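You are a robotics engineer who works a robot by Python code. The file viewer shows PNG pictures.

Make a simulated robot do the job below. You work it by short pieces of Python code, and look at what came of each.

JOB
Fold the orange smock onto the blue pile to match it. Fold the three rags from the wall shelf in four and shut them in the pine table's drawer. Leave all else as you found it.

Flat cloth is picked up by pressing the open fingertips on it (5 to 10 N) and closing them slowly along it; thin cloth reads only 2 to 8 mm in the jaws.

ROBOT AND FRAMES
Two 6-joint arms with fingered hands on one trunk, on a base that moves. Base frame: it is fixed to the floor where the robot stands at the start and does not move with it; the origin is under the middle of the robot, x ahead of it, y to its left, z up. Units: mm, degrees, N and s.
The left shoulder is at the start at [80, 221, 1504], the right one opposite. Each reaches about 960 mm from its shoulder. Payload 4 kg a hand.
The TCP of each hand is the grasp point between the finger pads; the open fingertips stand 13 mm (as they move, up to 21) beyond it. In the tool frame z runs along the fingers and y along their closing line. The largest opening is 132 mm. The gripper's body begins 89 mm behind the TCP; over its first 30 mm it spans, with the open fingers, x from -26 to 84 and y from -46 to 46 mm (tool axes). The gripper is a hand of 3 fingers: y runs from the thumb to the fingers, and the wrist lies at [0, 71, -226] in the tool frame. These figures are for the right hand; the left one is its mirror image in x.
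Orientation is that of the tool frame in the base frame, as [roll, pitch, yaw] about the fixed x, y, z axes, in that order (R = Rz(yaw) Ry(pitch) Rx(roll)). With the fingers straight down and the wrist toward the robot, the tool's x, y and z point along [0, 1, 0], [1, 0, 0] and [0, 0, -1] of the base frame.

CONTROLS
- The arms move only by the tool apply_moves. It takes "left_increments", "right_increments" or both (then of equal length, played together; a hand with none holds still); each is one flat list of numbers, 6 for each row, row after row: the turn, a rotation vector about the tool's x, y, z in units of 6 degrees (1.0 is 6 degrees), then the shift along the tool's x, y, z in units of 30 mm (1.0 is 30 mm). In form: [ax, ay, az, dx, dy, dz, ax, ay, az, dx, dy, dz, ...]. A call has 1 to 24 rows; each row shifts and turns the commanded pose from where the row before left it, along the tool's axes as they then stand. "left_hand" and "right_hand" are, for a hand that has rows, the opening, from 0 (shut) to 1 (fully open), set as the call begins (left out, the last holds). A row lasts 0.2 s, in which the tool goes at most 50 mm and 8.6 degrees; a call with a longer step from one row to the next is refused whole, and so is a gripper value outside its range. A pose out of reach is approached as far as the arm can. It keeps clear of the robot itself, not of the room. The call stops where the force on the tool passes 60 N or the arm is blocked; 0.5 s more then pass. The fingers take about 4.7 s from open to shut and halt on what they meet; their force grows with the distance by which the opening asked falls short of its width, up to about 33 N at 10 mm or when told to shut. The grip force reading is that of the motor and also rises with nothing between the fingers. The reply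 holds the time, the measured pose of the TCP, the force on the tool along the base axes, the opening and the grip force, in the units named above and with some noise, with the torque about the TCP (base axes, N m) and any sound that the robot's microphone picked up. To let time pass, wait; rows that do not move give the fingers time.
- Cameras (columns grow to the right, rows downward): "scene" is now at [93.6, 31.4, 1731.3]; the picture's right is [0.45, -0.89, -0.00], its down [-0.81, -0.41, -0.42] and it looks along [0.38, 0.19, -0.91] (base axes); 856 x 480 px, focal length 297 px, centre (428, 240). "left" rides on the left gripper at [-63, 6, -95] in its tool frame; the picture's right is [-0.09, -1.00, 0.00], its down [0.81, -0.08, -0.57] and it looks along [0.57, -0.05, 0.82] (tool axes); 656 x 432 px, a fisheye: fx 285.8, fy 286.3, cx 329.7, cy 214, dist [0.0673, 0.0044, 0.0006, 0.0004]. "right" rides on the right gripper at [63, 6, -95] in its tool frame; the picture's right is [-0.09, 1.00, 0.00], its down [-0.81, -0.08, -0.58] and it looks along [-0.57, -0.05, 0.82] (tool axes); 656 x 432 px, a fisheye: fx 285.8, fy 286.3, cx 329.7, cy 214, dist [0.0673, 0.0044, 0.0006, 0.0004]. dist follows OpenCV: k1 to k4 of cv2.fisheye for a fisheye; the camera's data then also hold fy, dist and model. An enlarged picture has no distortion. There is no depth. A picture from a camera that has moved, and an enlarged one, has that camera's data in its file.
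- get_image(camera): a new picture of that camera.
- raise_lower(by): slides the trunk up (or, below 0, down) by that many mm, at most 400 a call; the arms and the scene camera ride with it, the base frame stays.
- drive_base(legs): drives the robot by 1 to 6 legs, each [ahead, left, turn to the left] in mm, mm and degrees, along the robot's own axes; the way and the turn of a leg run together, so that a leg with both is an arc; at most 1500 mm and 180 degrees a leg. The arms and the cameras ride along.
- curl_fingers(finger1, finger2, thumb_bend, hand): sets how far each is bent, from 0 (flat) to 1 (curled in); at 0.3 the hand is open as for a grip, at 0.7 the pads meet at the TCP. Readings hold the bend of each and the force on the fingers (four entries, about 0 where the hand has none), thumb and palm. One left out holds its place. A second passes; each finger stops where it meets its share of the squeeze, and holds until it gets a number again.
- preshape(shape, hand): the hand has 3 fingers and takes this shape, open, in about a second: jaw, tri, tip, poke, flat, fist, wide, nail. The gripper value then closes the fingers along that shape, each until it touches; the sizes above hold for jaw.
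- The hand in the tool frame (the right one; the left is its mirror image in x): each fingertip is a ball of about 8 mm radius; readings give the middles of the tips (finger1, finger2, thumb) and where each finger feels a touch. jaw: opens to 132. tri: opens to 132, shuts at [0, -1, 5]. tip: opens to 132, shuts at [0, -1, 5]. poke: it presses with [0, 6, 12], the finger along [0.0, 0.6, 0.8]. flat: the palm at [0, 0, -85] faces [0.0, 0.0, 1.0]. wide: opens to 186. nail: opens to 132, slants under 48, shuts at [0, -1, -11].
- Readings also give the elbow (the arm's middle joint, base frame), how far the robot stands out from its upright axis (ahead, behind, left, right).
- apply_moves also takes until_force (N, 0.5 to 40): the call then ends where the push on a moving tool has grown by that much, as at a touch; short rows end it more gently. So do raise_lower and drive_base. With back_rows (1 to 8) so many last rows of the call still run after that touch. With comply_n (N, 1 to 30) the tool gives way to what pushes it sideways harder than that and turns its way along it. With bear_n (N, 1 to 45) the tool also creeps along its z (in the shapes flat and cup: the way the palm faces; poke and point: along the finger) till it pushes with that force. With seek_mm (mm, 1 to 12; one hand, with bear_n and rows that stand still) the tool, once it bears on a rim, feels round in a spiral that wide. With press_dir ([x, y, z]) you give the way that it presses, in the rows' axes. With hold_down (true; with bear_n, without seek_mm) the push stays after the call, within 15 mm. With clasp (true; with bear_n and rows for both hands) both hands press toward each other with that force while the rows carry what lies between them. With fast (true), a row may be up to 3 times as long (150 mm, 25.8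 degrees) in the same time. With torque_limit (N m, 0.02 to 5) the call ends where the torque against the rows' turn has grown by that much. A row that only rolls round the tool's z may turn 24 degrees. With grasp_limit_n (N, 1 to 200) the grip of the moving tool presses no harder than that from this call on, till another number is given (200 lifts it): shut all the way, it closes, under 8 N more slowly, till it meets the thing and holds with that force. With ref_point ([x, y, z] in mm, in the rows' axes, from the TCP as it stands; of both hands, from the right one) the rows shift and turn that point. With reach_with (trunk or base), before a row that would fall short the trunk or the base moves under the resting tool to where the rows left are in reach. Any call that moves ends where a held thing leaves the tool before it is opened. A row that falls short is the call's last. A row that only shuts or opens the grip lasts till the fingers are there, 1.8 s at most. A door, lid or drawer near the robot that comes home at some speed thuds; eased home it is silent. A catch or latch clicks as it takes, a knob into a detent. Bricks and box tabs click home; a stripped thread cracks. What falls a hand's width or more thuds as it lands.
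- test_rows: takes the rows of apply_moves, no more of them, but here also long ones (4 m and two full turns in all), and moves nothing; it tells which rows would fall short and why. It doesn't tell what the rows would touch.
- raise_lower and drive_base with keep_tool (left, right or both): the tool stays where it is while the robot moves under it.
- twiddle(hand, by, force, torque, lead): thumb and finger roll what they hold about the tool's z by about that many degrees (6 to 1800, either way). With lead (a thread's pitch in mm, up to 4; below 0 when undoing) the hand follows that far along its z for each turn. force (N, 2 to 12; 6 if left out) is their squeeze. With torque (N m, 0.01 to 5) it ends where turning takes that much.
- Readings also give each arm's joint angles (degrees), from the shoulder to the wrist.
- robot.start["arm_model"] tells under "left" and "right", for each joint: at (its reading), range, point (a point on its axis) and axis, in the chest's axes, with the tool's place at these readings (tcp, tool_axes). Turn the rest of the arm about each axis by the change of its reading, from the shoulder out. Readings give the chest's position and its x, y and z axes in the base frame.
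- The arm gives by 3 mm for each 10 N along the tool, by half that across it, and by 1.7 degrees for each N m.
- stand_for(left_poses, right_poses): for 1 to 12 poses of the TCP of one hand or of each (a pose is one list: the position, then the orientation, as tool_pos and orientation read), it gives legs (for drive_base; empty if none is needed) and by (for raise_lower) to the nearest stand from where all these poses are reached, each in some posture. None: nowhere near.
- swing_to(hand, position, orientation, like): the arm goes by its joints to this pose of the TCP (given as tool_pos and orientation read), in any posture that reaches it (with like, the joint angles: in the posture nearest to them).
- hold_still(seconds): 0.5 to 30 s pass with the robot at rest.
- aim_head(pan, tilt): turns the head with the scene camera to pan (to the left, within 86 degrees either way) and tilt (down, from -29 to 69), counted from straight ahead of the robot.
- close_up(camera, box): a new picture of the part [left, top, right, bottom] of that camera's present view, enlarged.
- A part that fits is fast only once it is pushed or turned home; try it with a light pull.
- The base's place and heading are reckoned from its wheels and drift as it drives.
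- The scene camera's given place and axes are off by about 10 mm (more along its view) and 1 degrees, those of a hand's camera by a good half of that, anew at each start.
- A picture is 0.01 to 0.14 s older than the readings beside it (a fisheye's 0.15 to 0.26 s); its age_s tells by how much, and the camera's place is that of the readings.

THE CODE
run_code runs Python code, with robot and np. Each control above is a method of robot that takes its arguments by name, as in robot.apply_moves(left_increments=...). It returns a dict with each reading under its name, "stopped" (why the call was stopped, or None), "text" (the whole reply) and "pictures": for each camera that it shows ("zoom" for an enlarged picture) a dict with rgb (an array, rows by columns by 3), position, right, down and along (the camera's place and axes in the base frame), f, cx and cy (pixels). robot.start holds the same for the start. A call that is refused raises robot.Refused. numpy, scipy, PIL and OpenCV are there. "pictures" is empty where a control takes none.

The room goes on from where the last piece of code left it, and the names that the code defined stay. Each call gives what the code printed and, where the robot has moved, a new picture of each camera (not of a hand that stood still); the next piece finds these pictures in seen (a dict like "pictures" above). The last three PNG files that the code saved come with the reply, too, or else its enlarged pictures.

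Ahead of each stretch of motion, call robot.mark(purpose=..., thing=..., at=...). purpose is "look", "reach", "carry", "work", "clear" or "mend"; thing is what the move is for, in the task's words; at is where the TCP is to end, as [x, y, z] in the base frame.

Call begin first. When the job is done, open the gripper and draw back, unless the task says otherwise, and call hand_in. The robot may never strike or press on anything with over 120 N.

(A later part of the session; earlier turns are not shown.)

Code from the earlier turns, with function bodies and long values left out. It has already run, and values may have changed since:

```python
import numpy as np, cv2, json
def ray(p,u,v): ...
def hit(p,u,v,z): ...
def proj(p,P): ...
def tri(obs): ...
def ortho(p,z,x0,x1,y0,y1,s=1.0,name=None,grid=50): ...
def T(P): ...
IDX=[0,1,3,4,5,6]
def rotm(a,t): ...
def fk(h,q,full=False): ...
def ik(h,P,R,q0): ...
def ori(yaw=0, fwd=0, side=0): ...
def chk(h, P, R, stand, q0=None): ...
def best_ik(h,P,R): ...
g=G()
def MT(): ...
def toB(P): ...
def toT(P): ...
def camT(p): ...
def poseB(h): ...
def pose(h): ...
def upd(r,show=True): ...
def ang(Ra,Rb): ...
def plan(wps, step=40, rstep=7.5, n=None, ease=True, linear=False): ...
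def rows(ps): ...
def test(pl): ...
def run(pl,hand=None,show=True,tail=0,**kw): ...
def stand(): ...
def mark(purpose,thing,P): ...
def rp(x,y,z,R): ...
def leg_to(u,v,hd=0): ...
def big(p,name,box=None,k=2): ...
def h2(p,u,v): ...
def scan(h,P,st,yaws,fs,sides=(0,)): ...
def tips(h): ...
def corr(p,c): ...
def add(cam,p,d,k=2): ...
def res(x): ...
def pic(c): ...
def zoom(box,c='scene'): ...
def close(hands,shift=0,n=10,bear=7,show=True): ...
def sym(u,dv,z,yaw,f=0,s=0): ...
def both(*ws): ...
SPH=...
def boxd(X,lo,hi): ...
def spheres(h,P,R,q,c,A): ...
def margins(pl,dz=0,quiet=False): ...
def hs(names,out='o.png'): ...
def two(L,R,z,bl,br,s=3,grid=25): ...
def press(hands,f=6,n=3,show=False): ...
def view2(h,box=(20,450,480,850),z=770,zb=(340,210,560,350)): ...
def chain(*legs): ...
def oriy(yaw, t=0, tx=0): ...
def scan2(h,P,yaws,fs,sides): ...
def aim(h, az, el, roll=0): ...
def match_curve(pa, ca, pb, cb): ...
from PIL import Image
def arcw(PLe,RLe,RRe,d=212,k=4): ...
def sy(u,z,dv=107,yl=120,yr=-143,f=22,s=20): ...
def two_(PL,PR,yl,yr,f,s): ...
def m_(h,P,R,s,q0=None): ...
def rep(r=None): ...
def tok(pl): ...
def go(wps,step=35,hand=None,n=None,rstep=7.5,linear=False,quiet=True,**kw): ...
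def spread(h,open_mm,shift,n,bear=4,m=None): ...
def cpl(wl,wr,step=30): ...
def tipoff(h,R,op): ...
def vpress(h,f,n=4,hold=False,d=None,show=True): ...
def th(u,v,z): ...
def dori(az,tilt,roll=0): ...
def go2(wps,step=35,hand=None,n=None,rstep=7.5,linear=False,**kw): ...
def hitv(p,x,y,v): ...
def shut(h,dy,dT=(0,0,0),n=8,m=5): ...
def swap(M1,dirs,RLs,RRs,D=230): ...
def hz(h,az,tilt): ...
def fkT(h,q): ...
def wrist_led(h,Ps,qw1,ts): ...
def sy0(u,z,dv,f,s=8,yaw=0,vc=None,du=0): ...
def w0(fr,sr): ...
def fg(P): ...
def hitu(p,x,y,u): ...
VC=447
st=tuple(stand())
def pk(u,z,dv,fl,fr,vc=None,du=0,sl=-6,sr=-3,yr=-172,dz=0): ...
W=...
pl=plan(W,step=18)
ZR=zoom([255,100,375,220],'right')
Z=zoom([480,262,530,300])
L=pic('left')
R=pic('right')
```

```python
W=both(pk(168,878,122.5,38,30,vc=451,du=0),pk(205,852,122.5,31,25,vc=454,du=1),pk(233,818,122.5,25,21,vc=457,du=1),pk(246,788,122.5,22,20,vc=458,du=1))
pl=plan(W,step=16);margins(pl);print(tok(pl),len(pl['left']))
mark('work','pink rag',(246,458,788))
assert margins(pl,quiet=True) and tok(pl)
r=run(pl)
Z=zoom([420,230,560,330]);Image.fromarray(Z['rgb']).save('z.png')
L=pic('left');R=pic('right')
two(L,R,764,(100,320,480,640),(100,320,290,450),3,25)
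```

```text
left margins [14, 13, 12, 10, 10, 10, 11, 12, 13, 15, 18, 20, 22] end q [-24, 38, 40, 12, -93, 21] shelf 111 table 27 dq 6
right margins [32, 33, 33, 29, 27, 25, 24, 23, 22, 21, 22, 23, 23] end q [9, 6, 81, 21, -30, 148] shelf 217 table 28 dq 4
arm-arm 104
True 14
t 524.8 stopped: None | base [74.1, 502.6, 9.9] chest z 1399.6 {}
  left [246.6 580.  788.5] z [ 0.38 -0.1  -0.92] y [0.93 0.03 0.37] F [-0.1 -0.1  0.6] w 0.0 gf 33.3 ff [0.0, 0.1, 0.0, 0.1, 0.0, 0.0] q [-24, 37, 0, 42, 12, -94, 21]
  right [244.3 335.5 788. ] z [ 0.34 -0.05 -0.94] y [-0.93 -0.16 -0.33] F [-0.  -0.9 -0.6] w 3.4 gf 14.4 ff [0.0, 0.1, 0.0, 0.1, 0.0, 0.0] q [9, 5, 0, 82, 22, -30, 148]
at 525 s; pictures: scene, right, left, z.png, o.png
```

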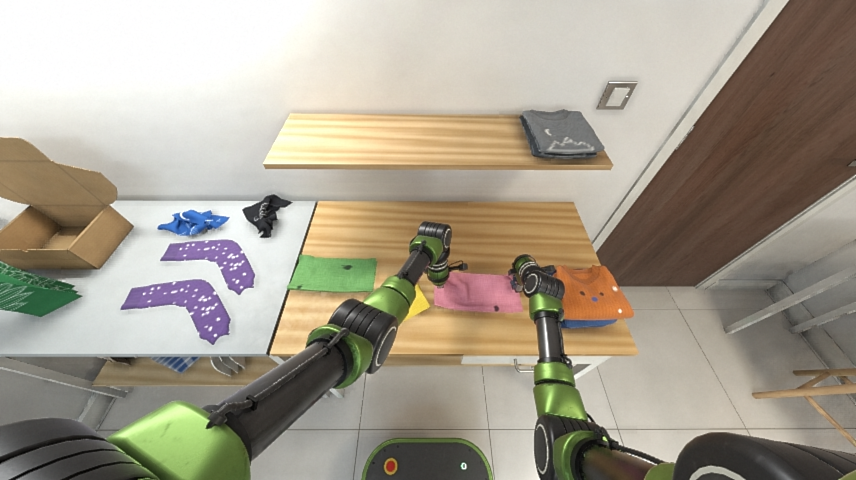

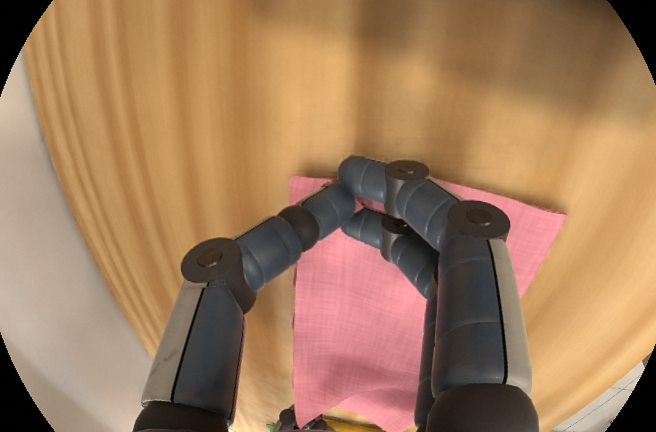

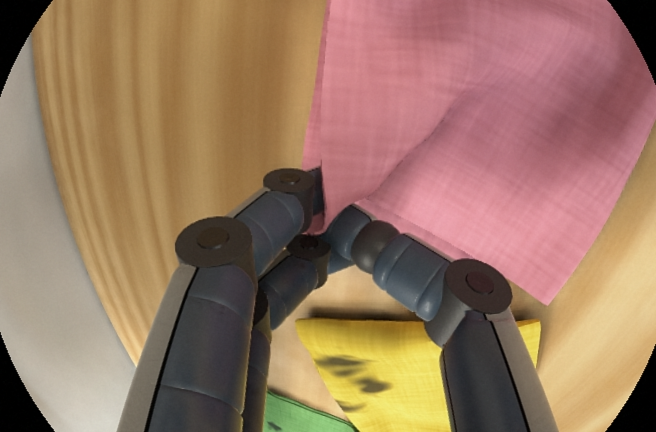

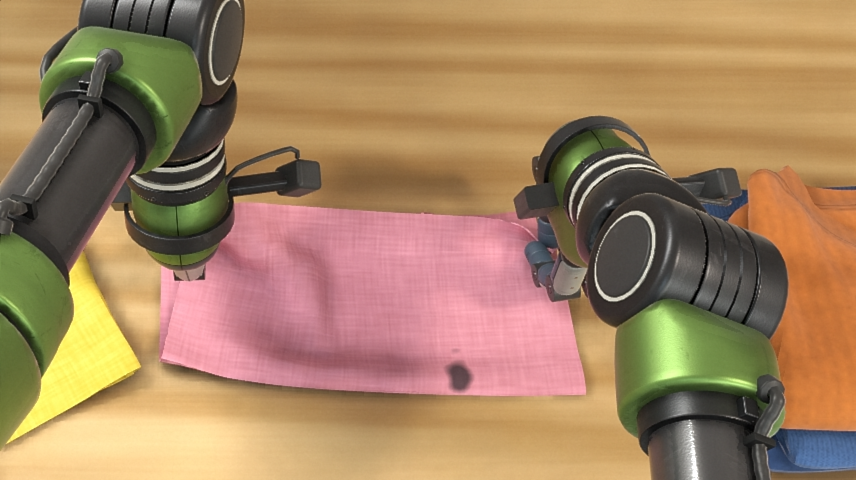

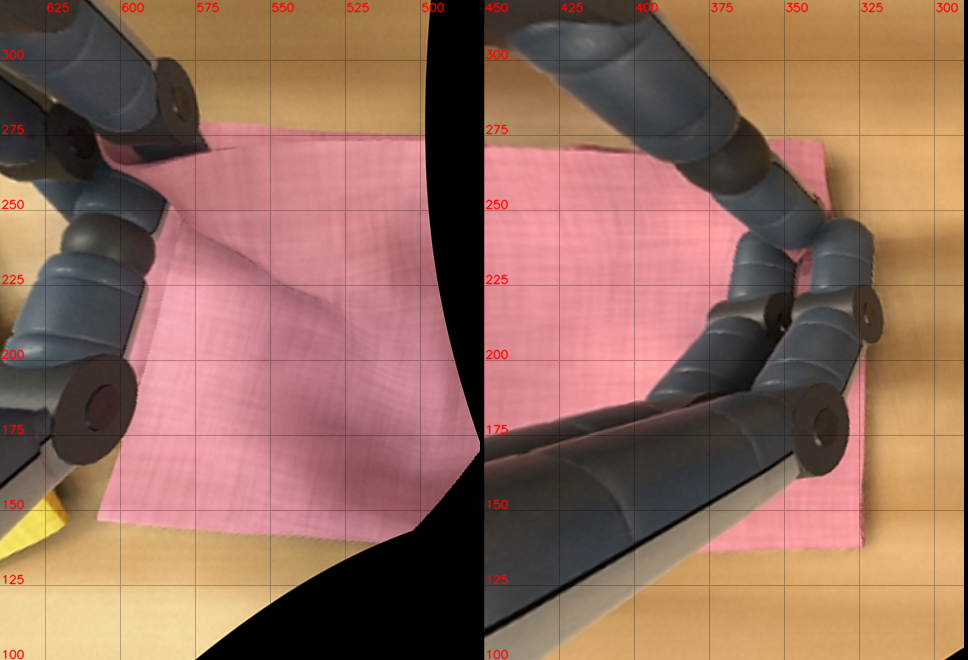

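```python
PL,RL=pose('left');PR,RR=pose('right')
mark('clear','pink rag',(262,458,860))
n=7
dl=np.array([0,23,0])+RL.T@np.array([0,4,2.]);dr=np.array([0,-14,0])+RR.T@np.array([0,0,3.])
A=np.zeros((n+1,6));B=np.zeros((n+1,6));A[:n,3:]=dl/n/30;B[:n,3:]=dr/n/30
r=upd(robot.apply_moves(left_increments=A.ravel().tolist(),right_increments=B.ravel().tolist(),left_hand=38/132,right_hand=38/132))
Z=zoom([420,230,560,330]);Image.fromarray(Z['rgb']).save('z.png')
```

```text
t 528.0 stopped: None | base [74.2, 502.6, 9.9] chest z 1399.6 {}
  left [268.4 584.1 799.5] z [ 0.38 -0.1  -0.92] y [0.93 0.03 0.37] F [-0.7 -0.1  0.4] w 38.2 gf 0.1 ff [0.1, 0.1, 0.0, 0.0, 0.0, 0.0] q [-23, 42, 0, 36, 12, -92, 20]
  right [257.5 337.4 794.9] z [ 0.34 -0.05 -0.94] y [-0.93 -0.16 -0.33] F [-0.3 -0.5 -2.1] w 38.4 gf 0.0 ff [0.0, 0.1, 0.1, 0.1, 0.0, 0.1] q [8, 7, 0, 81, 21, -31, 149]
at 528 s; pictures: scene, right, left, z.png
```

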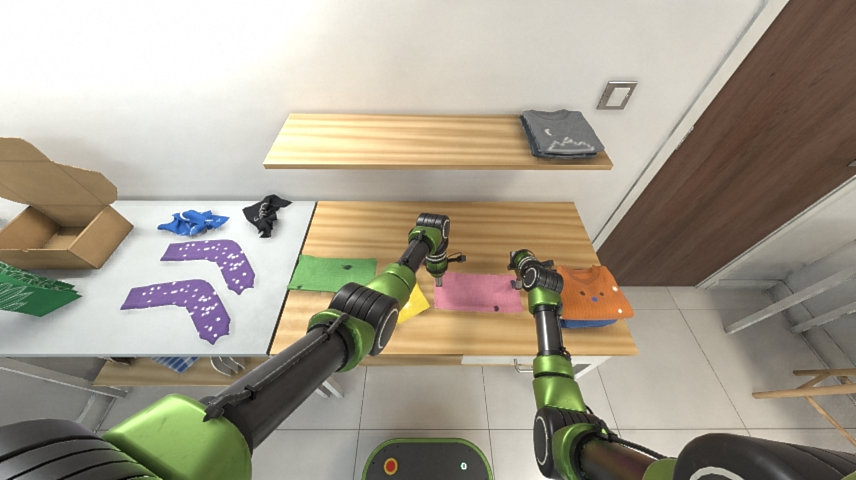

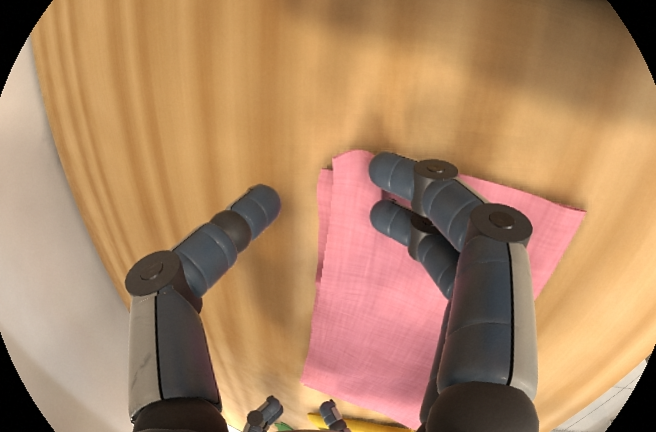

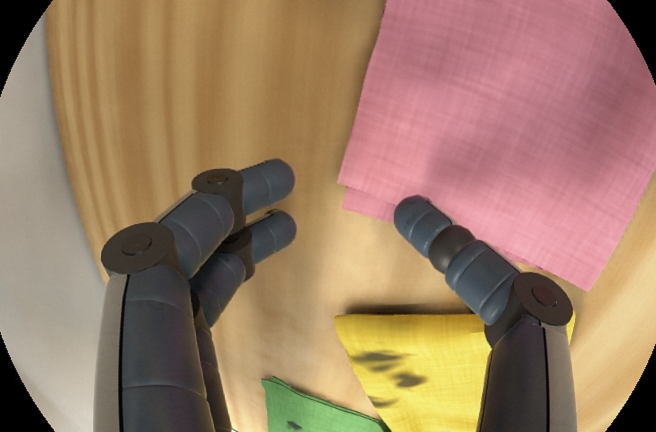

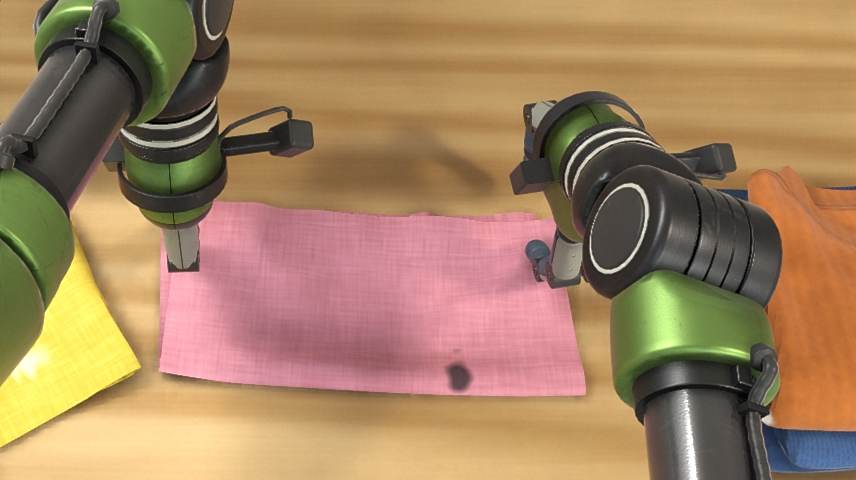

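```python
Z=zoom([440,335,600,425]);Image.fromarray(Z['rgb']).save('z.png');ZD0=Z
for yaw,q0 in((0,[0,0,90,0,-60,0]),(-172,[0,25,90,30,-80,150]),(-90,[0,25,90,30,-80,80])):
    for f in(20,35,50,65):
        print(yaw,f,[m_('right',(u,290,712),ori(yaw,f,0),st,q0)[0] for u in(-24,-100,-180,-270,-330)],m_('right',(-270,290,712),ori(yaw,f,0),st,q0)[1])
for f in(0,10,20):
    print('L green',[m_('left',(263,935,z),ori(90,f,0),st,[0,25,90,0,-80,80]) for z in(830,776)])
```

```text
0 20 [13, 16, 23, 27, 0] [ 74. -39. 112. -20. -79. -69.]
0 35 [30, 34, 29, 0, -25] [ 107.  -39.  110.   -5.  -70. -105.]
0 50 [40, 32, 18, -24, -38] [ 131.  -33.  103.    8.  -76. -133.]
0 65 [38, 32, -7, -36, -45] [ 143.  -26.   92.   15.  -86. -146.]
-172 20 [40, 33, 10, -26, -38] [ 133.  -30.   99.   39. -115.   40.]
-172 35 [39, 29, -10, -36, -45] [ 143.  -22.   87.   41. -129.   33.]
-172 50 [42, 13, -21, -41, -48] [ 148.  -14.   70.   42. -137.   28.]
-172 65 [26, 3, -26, -43, -49] [ 150.   -2.   44.   40. -141.   19.]
-90 20 [21, 15, 6, -3, -12] [ 102.  -28.  103.    8. -118.  -19.]
-90 35 [25, 15, 2, -10, -24] [ 117.  -24.   95.    6. -122.  -40.]
-90 50 [25, 11, -3, -21, -31] [ 128.  -18.   84.    5. -126.  -56.]
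-90 65 [22, 6, -7, -27, -35] [ 134.  -10.   68.    4. -128.  -69.]
L green [(19, array([ 17.,  38.,  45.,  38., -96.,  73.])), (18, array([ 17.,  47.,  20.,  38., -82.,  63.]))]
L green [(21, array([ 18.,  30.,  59.,  41., -94.,  70.])), (30, array([ 18.,  33.,  46.,  41., -85.,  62.]))]
L green [(26, array([ 19.,  23.,  68.,  44., -89.,  64.])), (33, array([ 19.,  25.,  57.,  44., -82.,  57.]))]
at 528 s; pictures: z.png
```

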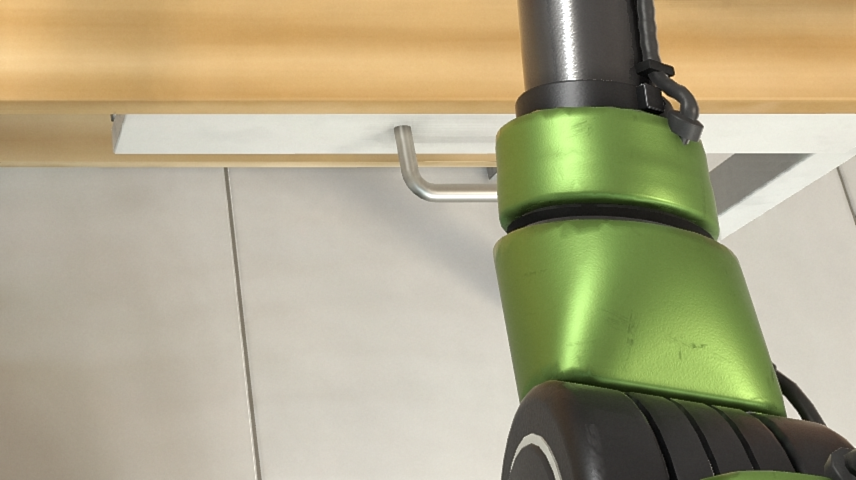

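```python
R=pic('right');P,Rm=pose('right')
def onx(p,x,y,xp):
    o=Rm.T@(np.array(p['position'])-P);d=Rm.T@ray(p,x,y);t=(xp-o[0])/d[0];return (o+t*d).round(1)
for nm,(x,y),xp in [('f tip',(388,170),12),('f dip',(436,168),21),('f pip',(500,219),23),('t tip',(262,203),0),('t ip',(231,230),0),('t mp',(153,270),11)]:
    print(nm,onx(R,x,y,xp))
print('closed');
for nm,(x,y),xp in [('f tip',(357,173),12),('f dip',(407,169),21),('f pip',(480,215),23),('t ip',(297,226),0),('t mp',(209,258),11)]:
    print(nm,onx(R,x,y,xp))
print(SPH)
print(g.st['right_fingertips'])
# handle rays
for z in (700,712,720):print(z,hit(ZD0,460,193,z).round(),hit(ZD0,403,130,z).round(),hit(ZD0,300,153,z-50).round())
print(hit(ZD0,300,100,761),hit(ZD0,300,114,735),hitu(ZD0,300,114,0),hitu(ZD0,300,153,10),hitu(ZD0,403,130,10))
```

```text
f tip [12.  27.1  4.4]
f dip [ 21.   40.8 -13.5]
f pip [ 23.   47.7 -46.6]
t tip [  0.  -28.3   6. ]
t ip [  0.  -37.9 -12.3]
t mp [ 11.  -52.6 -44.7]
closed
f tip [12.  14.3  3.7]
f dip [ 21.   30.6 -13. ]
f pip [ 23.   43.  -44.2]
t ip [  0.  -10.6 -12.7]
t mp [ 11.  -33.8 -40. ]
[((0, 56, -40), 19), ((0, -52, -40), 18), ((0, 0, -105), 48), ((0, 10, -140), 48), ((0, 26, -172), 48), ((0, 71, -226), 62), ((70, 6, -100), 26), ((60, 6, -125), 26)]
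[[12.6, 26.9, 4.6], [-11.8, 26.8, 5.1], [-0.3, -28.0, 3.8]]
700 [-24. 330. 700.] [ 10. 355. 700.] [ 11. 404. 650.]
712 [-27. 333. 712.] [  6. 359. 712.] [  7. 407. 662.]
720 [-29. 336. 720.] [  4. 361. 720.] [  5. 409. 670.]
[  7.01980447 424.58739214 761.        ] [  7.56931761 419.88415401 735.        ] [  0.  425.4 760.1] [ 10.  404.9 652.7] [ 10.  354.8 698.6]
at 528 s; pictures: none, as the robot has not moved
```

```python
PL,RL=pose('left');PR,RR=pose('right')
Rh=ori(0,58,0);Hb=np.array([-24,290,708.]);Ppre=Hb-Rh[:,2]*75
W={'right':[(PR+[-3,0,40],RR),((190,345,900),ori(-135,24,0)),((80,330,905),ori(-85,32,0)),((-40,305,860),ori(-35,45,0)),(Ppre,Rh)],
   'left':[(PL+[-3,0,40],RL),((255,660,885),ori(20,20,-3)),((250,770,895),ori(47,14,0)),((255,875,880),ori(74,6,0)),((262,935,850),ori(90,0,0))]}
pl=plan(W,step=40,rstep=7.8);print(len(pl['left']));margins(pl);print(tok(pl))
q=np.array(g.st['right_joint angles'])[IDX]
for P,R_ in pl['right'][1::2]:
    q,e,m=chk('right',P,R_,st,q);print(q.astype(int).tolist(),end=' ')
```

```text
27
left margins [18, 13, 9, 7, 4, 3, 2, 1, 1, 0, 0, 0, 0, 1, 1, 2, 3, 4, 5, 6, 8, 9, 11, 13, 15, 16] end q [16, 38, 50, 39, -99, 76] shelf 57 table 57 dq 7
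right margins [20, 20, 31, 40, 44, 41, 39, 37, 35, 32, 26, 21, 16, 12, 9, 8, 7, 7, 8, 10, 16, 23, 27, 29, 29, 30] end q [58, -36, 107, 17, -62, -64] shelf 180 table 52 dq 11
arm-arm 109
right hand would fall short: row 18, 19, 20, 21, 22, 23, 24 (row 18: the arm would meet the robot's body; short by 35.0 mm and 15.0 degrees; the last pose is in reach with the trunk moved by 150.0 mm; with reach_with the robot looks for a place from which the rows are in reach)
left fingertips at the last pose, as now bent (base frame): [[674.0, 954.0, 846.0], [651.0, 948.0, 845.0], [672.0, 896.0,
False
[7, 7, 84, 18, -34, 152] [9, 5, 94, 25, -44, 141] [12, 2, 102, 36, -56, 123] [15, -1, 107, 44, -67, 107] [18, -4, 111, 48, -77, 92] [22, -7, 115, 49, -88, 78] [25, -10, 119, 48, -98, 63] [28, -14, 123, 44, -105, 47] [32, -20, 126, 37, -108, 27] [37, -26, 127, 28, -106, 4] [42, -31, 126, 21, -99, -17] [47, -35, 120, 16, -82, -37] [54, -36, 110, 16, -66, -58]
at 528 s; pictures: scene
```

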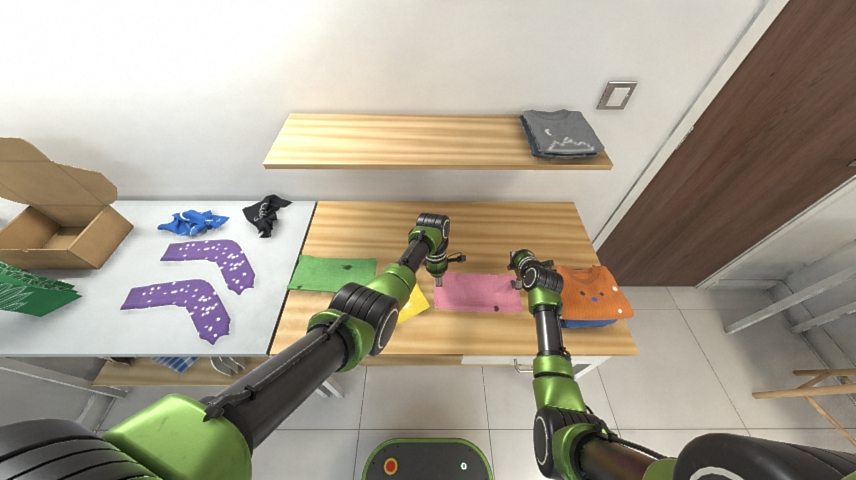

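```python
import re
def trow(h,poses):
    ps=[pose(h)]+[(np.array(p,float),r) for p,r in poses]
    t=robot.test_rows(**{h+'_increments':rows(ps).ravel().tolist()})['text']
    m=re.search(r'fall short: row ([\d, ]+)\((.*?)[;)]',t)
    return (m.group(1).strip()+' '+m.group(2)[:60]) if m else 'ok'
for dz in(0,50,90,130):
    for f0,f1 in((58,25),(45,25),(45,15)):
        Z_=np.array([0,0,-dz])
        Rh=ori(0,f0,0)
        ps=[((190,345,880),ori(-135,24,0)),(np.array((80,330,860))+Z_,ori(-85,28,0)),(np.array((-20,305,830))+Z_,ori(-30,35,0)),(Hb-Rh[:,2]*60+Z_,Rh),(Hb+Z_,Rh)]
        for k in range(1,6):ps.append((Hb+Z_+[-50*k,0,0],ori(0,f0+(f1-f0)*min(1,k/4),0)))
        print(dz,f0,f1,trow('right',ps))
```

```text
0 58 25 4, 5, 6, 7, 8, 9, 10 row 4: the arm would meet the robot's body
0 45 25 4, 5, 6, 7, 8, 9, 10 row 4: the arm would meet the robot's body
0 45 15 4, 5, 6, 7, 8, 9, 10 row 4: the arm would meet the robot's body
50 58 25 4, 5, 6, 7, 8, 9, 10 row 4: the arm would meet the robot's body
50 45 25 4, 5, 6, 7, 8, 9, 10 row 4: the arm would meet the robot's body
50 45 15 4, 5, 6, 7, 8, 9, 10 row 4: the arm would meet the robot's body
90 58 25 4, 5, 6, 7, 8, 9, 10 row 4: the arm would meet the robot's body
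90 45 25 4, 7, 8, 9, 10 row 4: the arm would meet the robot's body
90 45 15 4, 8, 9, 10 row 4: the arm would meet the robot's body
130 58 25 4 row 4: the arm would meet the robot's body
130 45 25 8, 9, 10 row 8: the arm would meet the robot's body
130 45 15 9, 10 row 9: the arm would meet the robot's body
at 528 s; pictures: scene
```

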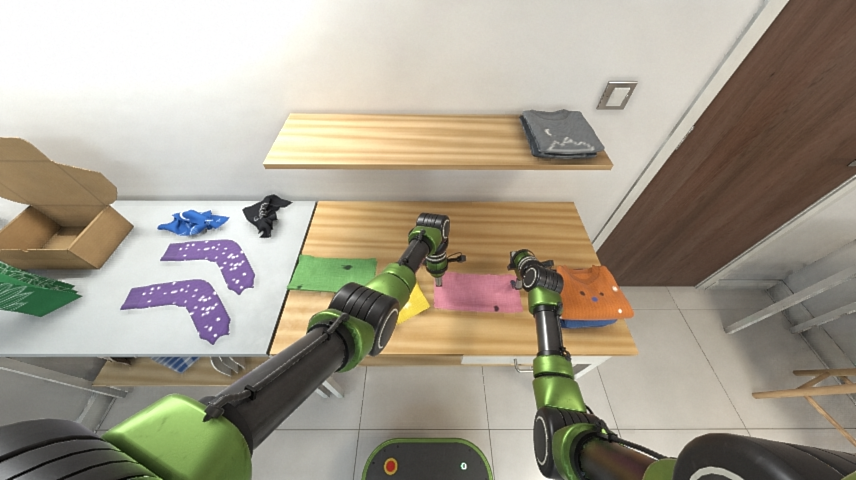

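```python
for dz in(140,160,180):
    for f0,f1 in((58,25),(58,35),(58,15)):
        Z_=np.array([0,0,-dz])
        Rh=ori(0,f0,0)
        ps=[((190,345,800),ori(-135,24,0)),(np.array((80,330,880))+Z_,ori(-85,28,0)),(np.array((-20,305,810))+Z_,ori(-30,40,0)),(Hb-Rh[:,2]*55+Z_,Rh),(Hb+Z_,Rh)]
        for k in range(1,8):ps.append((Hb+Z_+[-45*k,0,0],ori(0,f0+(f1-f0)*min(1,k/5),0)))
        print(dz,f0,f1,trow('right',ps),[m_('right',p,r_,st,[60,-30,100,0,-60,-60])[0] for p,r_ in ps[3:]])
print('laying, right')
for dz in(0,60,120):
  for v in(150,280,410):
    for yaw in(-90,0):
        ps=[((190,345,860),ori(-135,24,0)),(np.array((50,340,900-dz)),ori(-90,15,0)),((-30,v,810-dz),ori(yaw,0,0)),((-100,v,740-dz),ori(yaw,0,0)),((-170,v,680-dz),ori(yaw,0,0))]
        print(dz,v,yaw,trow('right',ps),[m_('right',p,r_,st,[30,-20,100,0,-80,0])[0] for p,r_ in ps[2:]])
print('laying, left')
for dz in(0,60,120):
  for v in(280,410):
    for yaw in(90,0):
        ps=[((200,600,860),ori(40,24,0)),(np.array((50,520,900-dz)),ori(yaw,25,0)),((-30,v,810-dz),ori(yaw,0,0)),((-100,v,740-dz),ori(yaw,0,0)),((-170,v,680-dz),ori(yaw,0,0))]
        print(dz,v,yaw,trow('left',ps),[m_('left',p,r_,st,[-50,10,80,0,-80,60])[0] for p,r_ in ps[2:]])
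```

```text
140 58 25 12 row 12: joint 1 at its end (1 is at the shoulder [46, 52, 50, 46, 43, 41, 33, 8, -14]
140 58 35 11, 12 row 11: joint 1 at its end (1 is at the shoulder [46, 52, 50, 46, 40, 26, 11, -12, -28]
140 58 15 9, 10 row 9: the arm would meet the robot's body [46, 52, 49, 46, 44, 42, 41, 31, 6]
160 58 25 12 row 12: joint 1 at its end (1 is at the shoulder [49, 42, 52, 49, 45, 42, 33, 8, -14]
160 58 35 11, 12 row 11: joint 1 at its end (1 is at the shoulder [49, 42, 51, 49, 40, 26, 11, -12, -28]
160 58 15 ok [49, 42, 53, 49, 46, 44, 44, 31, 6]
180 58 25 12 row 12: joint 1 at its end (1 is at the shoulder [51, 28, 43, 51, 49, 42, 33, 8, -14]
180 58 35 11, 12 row 11: joint 1 at its end (1 is at the shoulder [51, 28, 41, 48, 40, 26, 11, -12, -28]
180 58 15 ok [51, 28, 45, 52, 49, 47, 46, 31, 6]
laying, right
0 150 -90 3, 4, 5 row 3: joint 5 at its end (1 is at the shoulder [-10, -4, 2]
0 150 0 3, 4, 5 row 3: joint 5 at its end (1 is at the shoulder [-13, -1, 12]
0 280 -90 3 row 3: joint 5 at its end (1 is at the shoulder [-2, 3, 8]
0 280 0 3, 4, 5 row 3: joint 5 at its end (1 is at the shoulder [-21, -8, 5]
0 410 -90 5 row 5: the arm would meet the robot's body [12, 21, 28]
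0 410 0 3, 4, 5 row 3: joint 5 at its end (1 is at the shoulder [-23, -11, 1]
60 150 -90 3 row 3: joint 5 at its end (1 is at the shoulder [-1, 6, 13]
60 150 0 3, 4, 5 row 3: joint 5 at its end (1 is at the shoulder [-4, 8, 21]
60 280 -90 ok [6, 12, 18]
60 280 0 3, 4, 5 row 3: joint 5 at its end (1 is at the shoulder [-11, 1, 14]
60 410 -90 5 row 5: the arm would meet the robot's body [20, 28, 35]
60 410 0 3, 4, 5 row 3: joint 5 at its end (1 is at the shoulder [-13, -1, 11]
120 150 -90 ok [9, 17, 29]
120 150 0 3, 4 row 3: joint 5 at its end (1 is at the shoulder [6, 20, 34]
120 280 -90 ok [14, 21, 28]
120 280 0 3, 4 row 3: joint 5 at its end (1 is at the shoulder [-1, 12, 26]
120 410 -90 ok [28, 36, 43]
120 410 0 3 row 3: joint 5 at its end (1 is at the shoulder [-3, 10, 23]
laying, left
0 280 90 3, 4, 5 row 3: the arm would meet the other arm [31, 28, 25]
0 280 0 2, 3, 4, 5 row 2: joint 5 at its end (1 is at the shoulder [-99, -99, -99]
0 410 90 3 row 3: the arm would meet the other arm [35, 32, 26]
0 410 0 2, 3, 4, 5 row 2: joint 5 at its end (1 is at the shoulder [3, 13, 25]
60 280 90 3, 4, 5 row 3: the arm would meet the other arm [37, -99, -99]
60 280 0 3, 4, 5 row 3: the arm would meet the other arm [-99, -99, -99]
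60 410 90 ok [41, 39, 36]
60 410 0 3, 4, 5 row 3: the arm would meet the other arm [14, 27, -99]
120 280 90 3, 4, 5 row 3: the arm would meet the other arm [-99, -99, -99]
120 280 0 3, 4, 5 row 3: the arm would meet the other arm [-99, -99, -99]
120 410 90 5 row 5: the arm is stretched [48, 44, 10]
120 410 0 3, 4, 5 row 3: the arm is stretched [-99, -99, -99]
at 528 s; pictures: scene
```

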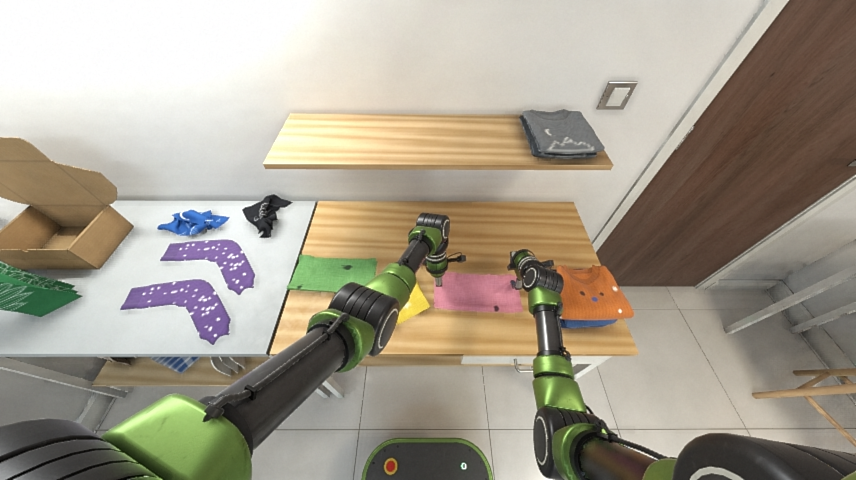

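```python
mark('clear','pink rag',pose('right')[0]+[0,0,150])
r=upd(robot.raise_lower(by=150));st=tuple(stand());print(st)
PL,RL=pose('left');PR,RR=pose('right')
Rh=ori(0,58,0);Hb=np.array([-24,290,706.]);Ppre=Hb-Rh[:,2]*62
W={'right':[((185,335,935),ori(-135,24,0)),((85,322,905),ori(-88,32,0)),((-25,303,835),ori(-38,44,0)),(Ppre,Rh)],
   'left':[((245,665,965),ori(22,24,-3)),((235,765,980),ori(47,20,0)),((238,860,990),ori(72,12,0)),((250,925,1000),ori(90,4,0))]}
pl=plan(W,step=40,rstep=7.9);print(len(pl['left']));margins(pl);print(tok(pl))
```

```text
t 530.4 stopped: None | base [74.1, 502.6, 9.9] chest z 1549.8 {}
  left [268.7 584.2 948.7] z [ 0.38 -0.1  -0.92] y [0.93 0.03 0.37] F [-0.5 -0.  -0.2] w 38.2 gf 0.0 ff [0.0, 0.0, 0.1, 0.1, 0.0, 0.0] q [-23, 42, 0, 36, 12, -92, 20]
  right [257.8 338.1 943.9] z [ 0.34 -0.05 -0.94] y [-0.93 -0.16 -0.33] F [-0.1 -1.3 -1.8] w 38.4 gf 0.2 ff [0.0, 0.0, 0.1, 0.0, 0.1, 0.0] q [8, 7, 0, 81, 21, -31, 149]
(np.float64(-387.11161912235883), np.float64(614.1386807315207), np.float64(1549.8))
26
left margins [21, 19, 17, 16, 15, 15, 14, 13, 13, 12, 12, 12, 12, 12, 12, 12, 12, 12, 13, 13, 13, 14, 14, 15, 15] end q [16, 31, 61, 40, -99, 76] shelf 37 table 189 dq 7
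right margins [28, 40, 53, 60, 59, 58, 54, 49, 44, 40, 35, 31, 30, 29, 29, 29, 31, 33, 36, 43, 43, 43, 44, 45, 46] end q [54, -20, 66, 24, -37, -71] shelf 127 table 74 dq 13
arm-arm 116
True
at 530 s; pictures: scene, right, left
```

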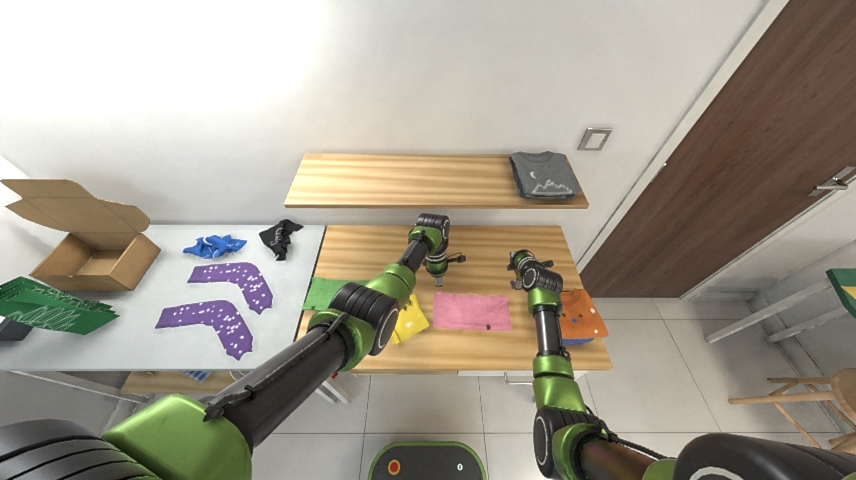

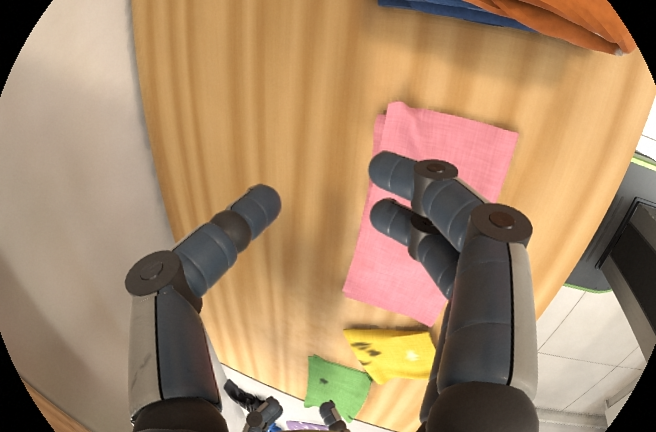

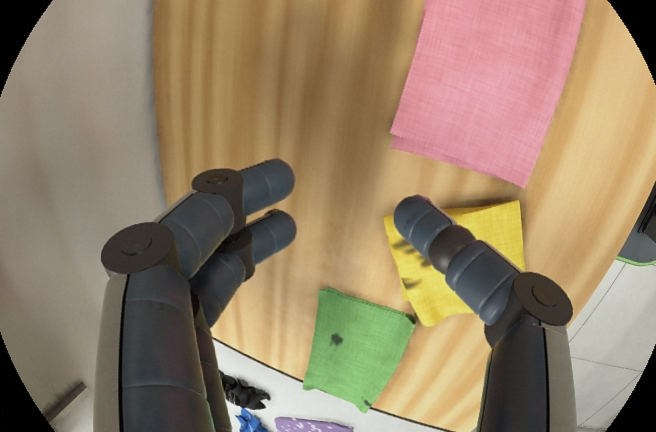

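```python
Lp=pic('left');Rp=pic('right');Zp=zoom([420,270,530,345])
mark('reach','drawer',Ppre)
r=run(pl,hand={'right':28/132,'left':40/132})
R=pic('right');ZR=zoom([200,20,460,300],'right');Image.fromarray(ZR['rgb']).save('zr.png')
Z=zoom([440,335,600,425]);Image.fromarray(Z['rgb']).save('z.png')
```

```text
t 537.3 stopped: None | base [74.1, 502.6, 9.9] chest z 1549.8 {}
  left [ 248.6  925.6 1001.3] z [ 0.07 -0.   -1.  ] y [ 0.  1. -0.] F [ 0.2  0.6 -0.2] w 39.7 gf 0.1 ff [0.1, 0.1, 0.1, 0.1, 0.1, 0.1] q [16, 30, 0, 63, 40, -100, 77]
  right [-76.3 290.2 739.5] z [ 0.85 -0.   -0.53] y [0.53 0.   0.85] F [ 1.2 -1.5 -3.5] w 28.1 gf 0.0 ff [0.1, 0.0, 0.1, 0.0, 0.1, 0.0] q [54, -20, 0, 66, 24, -37, -71]
at 537 s; pictures: scene, right, left, zr.png, z.png
```

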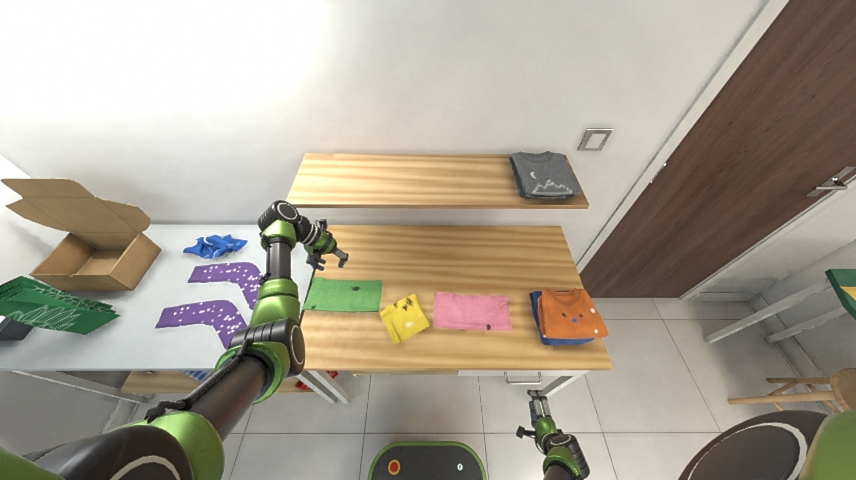

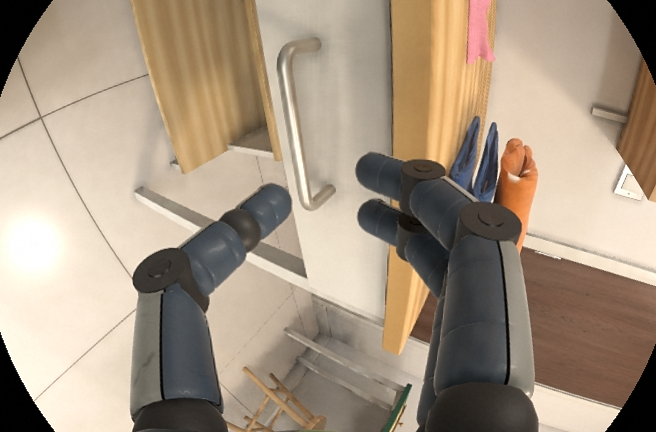

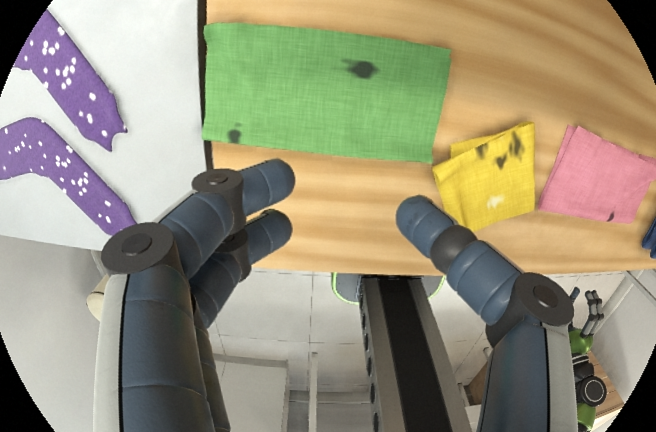

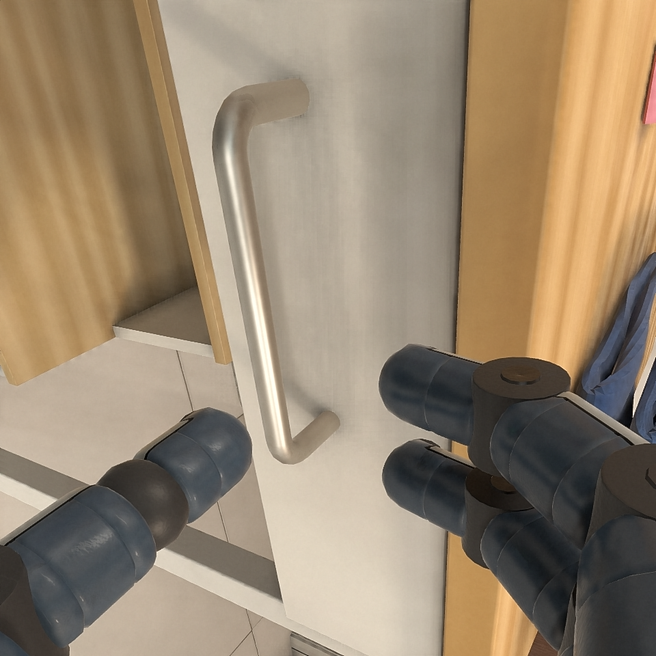

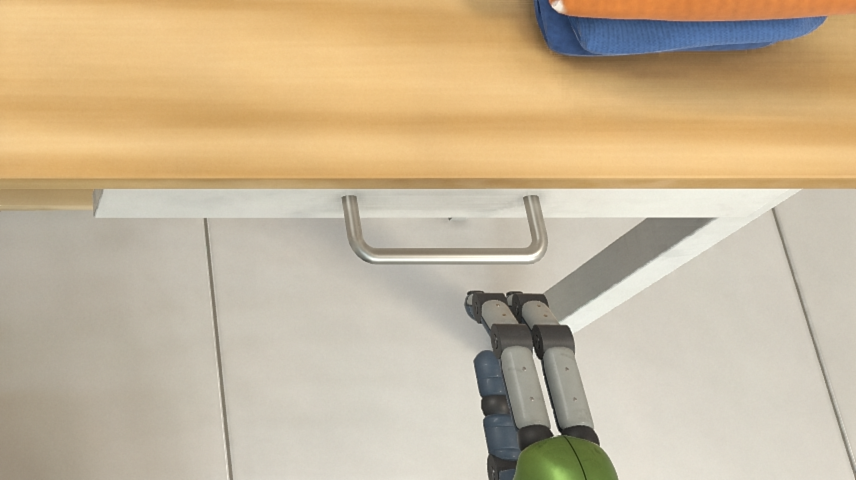

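```python
print(proj(Z,tips('right')).round(),proj(ZR,tips('right')).round())
for nm,a,b in [('postL',(349,199),(300,98)),('postR',(532,199),(332,422)),('bendL',(360,250),(232,118)),('bendR',(537,250),(283,452))]:
    print(nm,tri([(Z,*a),(ZR,*b)]),tri([(Z,a[0]-4,a[1]-5),(ZR,*b)]))
# bar as a line along v: intersect in the u-z plane
def uz(p,x,y):
    d=ray(p,x,y);o=np.array(p['position']);return o[[0,2]],d[[0,2]]
def cross2(a,b):
    (o1,d1),(o2,d2)=a,b;t=np.linalg.solve(np.array([d1,-d2]).T,o2-o1);return o1+t[0]*d1
for pt in [(232,170),(250,280),(275,420)]:print('bar',cross2(uz(Z,450,256),uz(ZR,*pt)).round(1),cross2(uz(Z,450,252),uz(ZR,*pt)).round(1))
print('table lower edge',cross2(uz(Z,450,189),uz(ZR,461,250)).round(1),'upper',cross2(uz(Z,450,179),uz(ZR,540,250)).round(1))
print('front bottom',cross2(uz(Z,450,217),uz(ZR,214,250)).round(1))
```

```text
[[478. 303.]
 [519. 303.]
 [491. 360.]] [[422. 381.]
 [421. 477.]
 [220. 450.]]
postL (array([ 15.98747303, 349.33015228, 679.22377427]), [1.2132580469679237, 1.2132580469679441]) (array([ 20.01221442, 349.906687  , 676.15763191]), [2.0250768212736814, 2.0250768212737476])
postR (array([ 16.55049871, 231.20967891, 679.09246044]), [0.31212473307073724, 0.31212473307082184]) (array([ 19.33175229, 231.11403843, 677.44462478]), [1.2695444675108478, 1.2695444675107899])
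bendL (array([-14.39586052, 346.96065467, 676.93001521]), [0.7548511683805791, 0.7548511683807443]) (array([-10.4144127 , 347.38897629, 673.22063929]), [1.5161617819581334, 1.5161617819581867])
bendR (array([-13.47824088, 233.38784999, 675.07087798]), [0.10475816222340405, 0.10475816222324837]) (array([-10.99690759, 233.34356328, 673.47218289]), [1.506916539582008, 1.5069165395821078])
bar [-17.9 677.1] [-14.9 674.5]
bar [-17.8 676.9] [-14.8 674.3]
bar [-18.  677.7] [-15.  675.1]
table lower edge [  7.3 736.8] upper [  7.3 759. ]
front bottom [ 17.1 630. ]
at 537 s; pictures: none, as the robot has not moved
```

```python
Hb=np.array([-18,290,677.]);Rh=ori(0,55,0);Pg=Hb+Rh[:,2]*3
def pullposes(u0,u1,k):
    out=[]
    for u in np.linspace(u0,u1,k+1)[1:]:
        f=np.interp(-u,[40,250,320],[55,24,15]);R_=ori(0,f,0);out.append((np.array([u,290,677.])+R_[:,2]*3,R_))
    return out
print(trow('right',[(Pg-Rh[:,2]*40,Rh),(Pg,Rh)]+pullposes(-18,-330,12)))
mark('reach','drawer',Pg)
r=go({'right':[(Pg-Rh[:,2]*40,Rh),(Pg,Rh)]},step=18)
r=upd(robot.apply_moves(right_increments=[0]*6,right_hand=3/132))
ZR=zoom([240,110,440,290],'right');Image.fromarray(ZR['rgb']).save('zr.png');print(r['right_fingertips'])
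```

```text
ok
t 539.1 stopped: None | base [74.2, 502.6, 9.9] chest z 1549.8 {}
  left [ 248.6  925.2 1001.4] z [ 0.07  0.   -1.  ] y [-0.  1.  0.] F [0.2 0.4 0. ] w 39.7 gf 0.1 ff [0.0, 0.0, 0.0, 0.0, 0.0, 0.0] q [16, 30, 0, 63, 40, -100, 77]
  right [-15.7 289.3 675.9] z [ 0.82 -0.   -0.57] y [ 0.57 -0.    0.82] F [ 0.4 -1.5 -3.4] w 28.1 gf 0.0 ff [0.0, 0.1, 0.0, 0.0, 0.0, 0.0] q [36, -1, 0, 32, 25, -21, -58]
t 541.0 stopped: None | base [74.2, 502.6, 9.9] chest z 1549.8 {}
  left [ 248.8  925.2 1001.3] z [ 0.07  0.   -1.  ] y [-0.  1.  0.] F [ 0.   0.3 -0.1] w 39.7 gf 0.0 ff [0.1, 0.1, 0.0, 0.0, 0.1, 0.1] q [16, 30, 0, 63, 40, -100, 77]
  right [-14.3 289.3 675.4] z [ 0.82 -0.   -0.57] y [ 0.57 -0.    0.82] F [ 3.8 -1.2 -2.8] w 8.9 gf 20.0 ff [6.6, 7.3, 0.0, 0.0, 15.3, 0.1] q [36, 0, 0, 32, 25, -21, -58]
[[11.8, 8.7, 3.7], [-12.6, 8.7, 4.0], [-0.6, -10.6, 3.1]]
at 541 s; pictures: scene, right, zr.png
```

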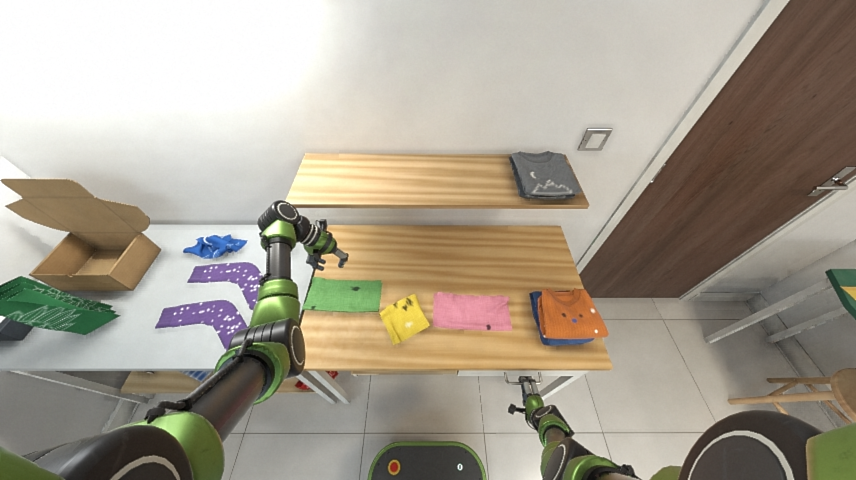

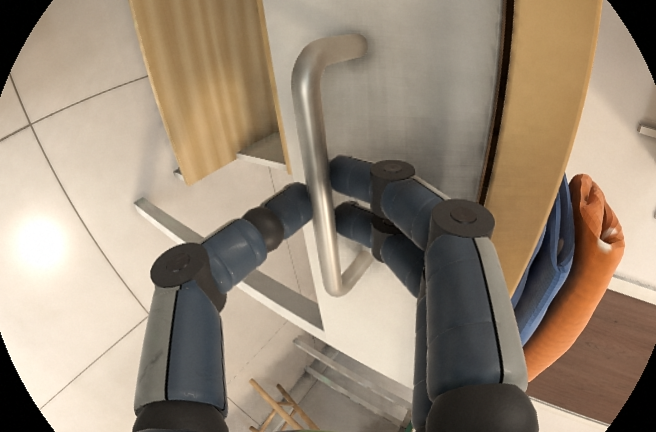

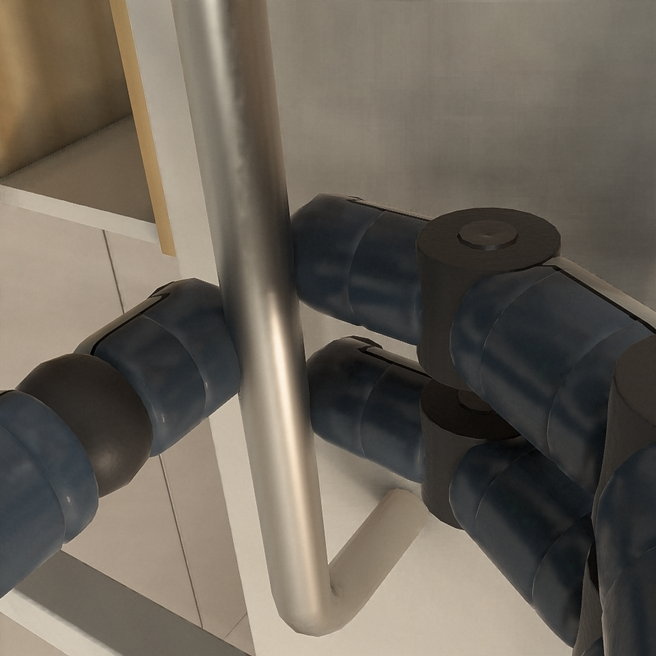

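```python
P,R_=pose('right');Hb=P-R_[:,2]*4.5;print(Hb)
def hp(u,f=None):
    f=np.interp(-u,[40,250,320],[55,24,15]) if f is None else f
    R_=ori(0,f,0);return (np.array([u,Hb[1],Hb[2]])+R_[:,2]*4.5,R_)
mark('work','drawer',hp(-300)[0])
pl={'right':[pose('right')]+[hp(u) for u in(-23,-28,-33,-38)]}
r=run(pl,until_force=22)
if not r['stopped']:
    pl={'right':[pose('right')]+[hp(u) for u in np.linspace(-38,-206,13)[1:]]}
    assert tok(pl)
    r=run(pl,until_force=None) if False else run(pl)
```

```text
[-17.99480839 289.33788986 677.97465251]
t 542.3 stopped: None | base [74.1, 502.6, 9.9] chest z 1549.8 {}
  left [ 248.8  925.1 1001.4] z [ 0.07  0.   -1.  ] y [-0.  1.  0.] F [-0.   0.6 -0.1] w 39.7 gf 0.1 ff [0.1, 0.0, 0.1, 0.0, 0.0, 0.0] q [16, 30, 0, 63, 40, -100, 77]
  right [-33.6 289.1 675.3] z [ 0.82 -0.   -0.57] y [ 0.57 -0.    0.82] F [ 4.5 -1.1 -3.3] w 8.7 gf 18.6 ff [7.4, 7.5, 0.0, 0.0, 16.4, 0.1] q [40, -3, 0, 35, 26, -22, -63]
t 545.4 stopped: None | base [74.1, 502.6, 9.9] chest z 1549.8 {}
  left [ 248.9  924.9 1001.3] z [ 0.07  0.   -1.  ] y [-0.  1.  0.] F [0.4 0.6 0.1] w 39.7 gf 0.0 ff [0.0, 0.0, 0.0, 0.0, 0.0, 0.0] q [16, 30, 0, 63, 40, -100, 77]
  right [-204.1  288.   673.1] z [ 0.51  0.   -0.86] y [0.86 0.01 0.51] F [ 4.8 -3.4 -5.6] w 8.2 gf 16.7 ff [5.4, 5.8, 0.1, 0.1, 12.5, 0.0] q [66, -19, 0, 61, -12, -47, -57]
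at 545 s; pictures: scene, right
```

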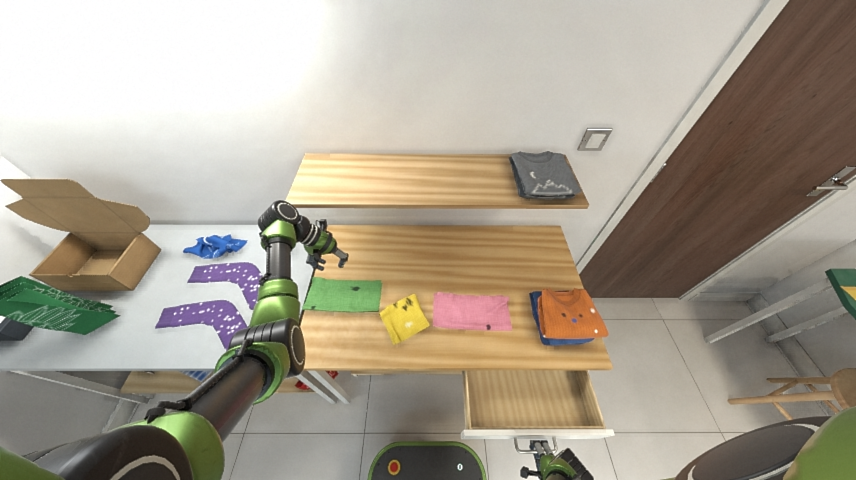

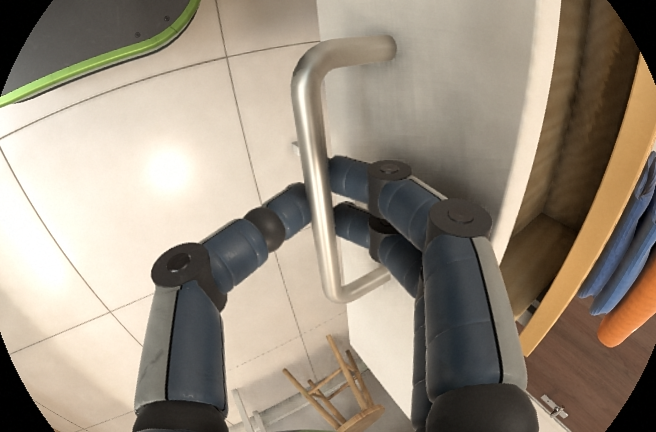

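```python
Z=zoom([445,355,635,462]);Image.fromarray(Z['rgb']).save('z.png');ZD1=Z
for f in(26,):
    print([(u,m_('right',*hp(u,f),st,[70,-20,60,-10,-50,-60])[0]) for u in(-250,-270,-290,-300,-310)])
```

```text
[(-250, 31), (-270, 20), (-290, 9), (-300, 4), (-310, -2)]
at 545 s; pictures: z.png
```

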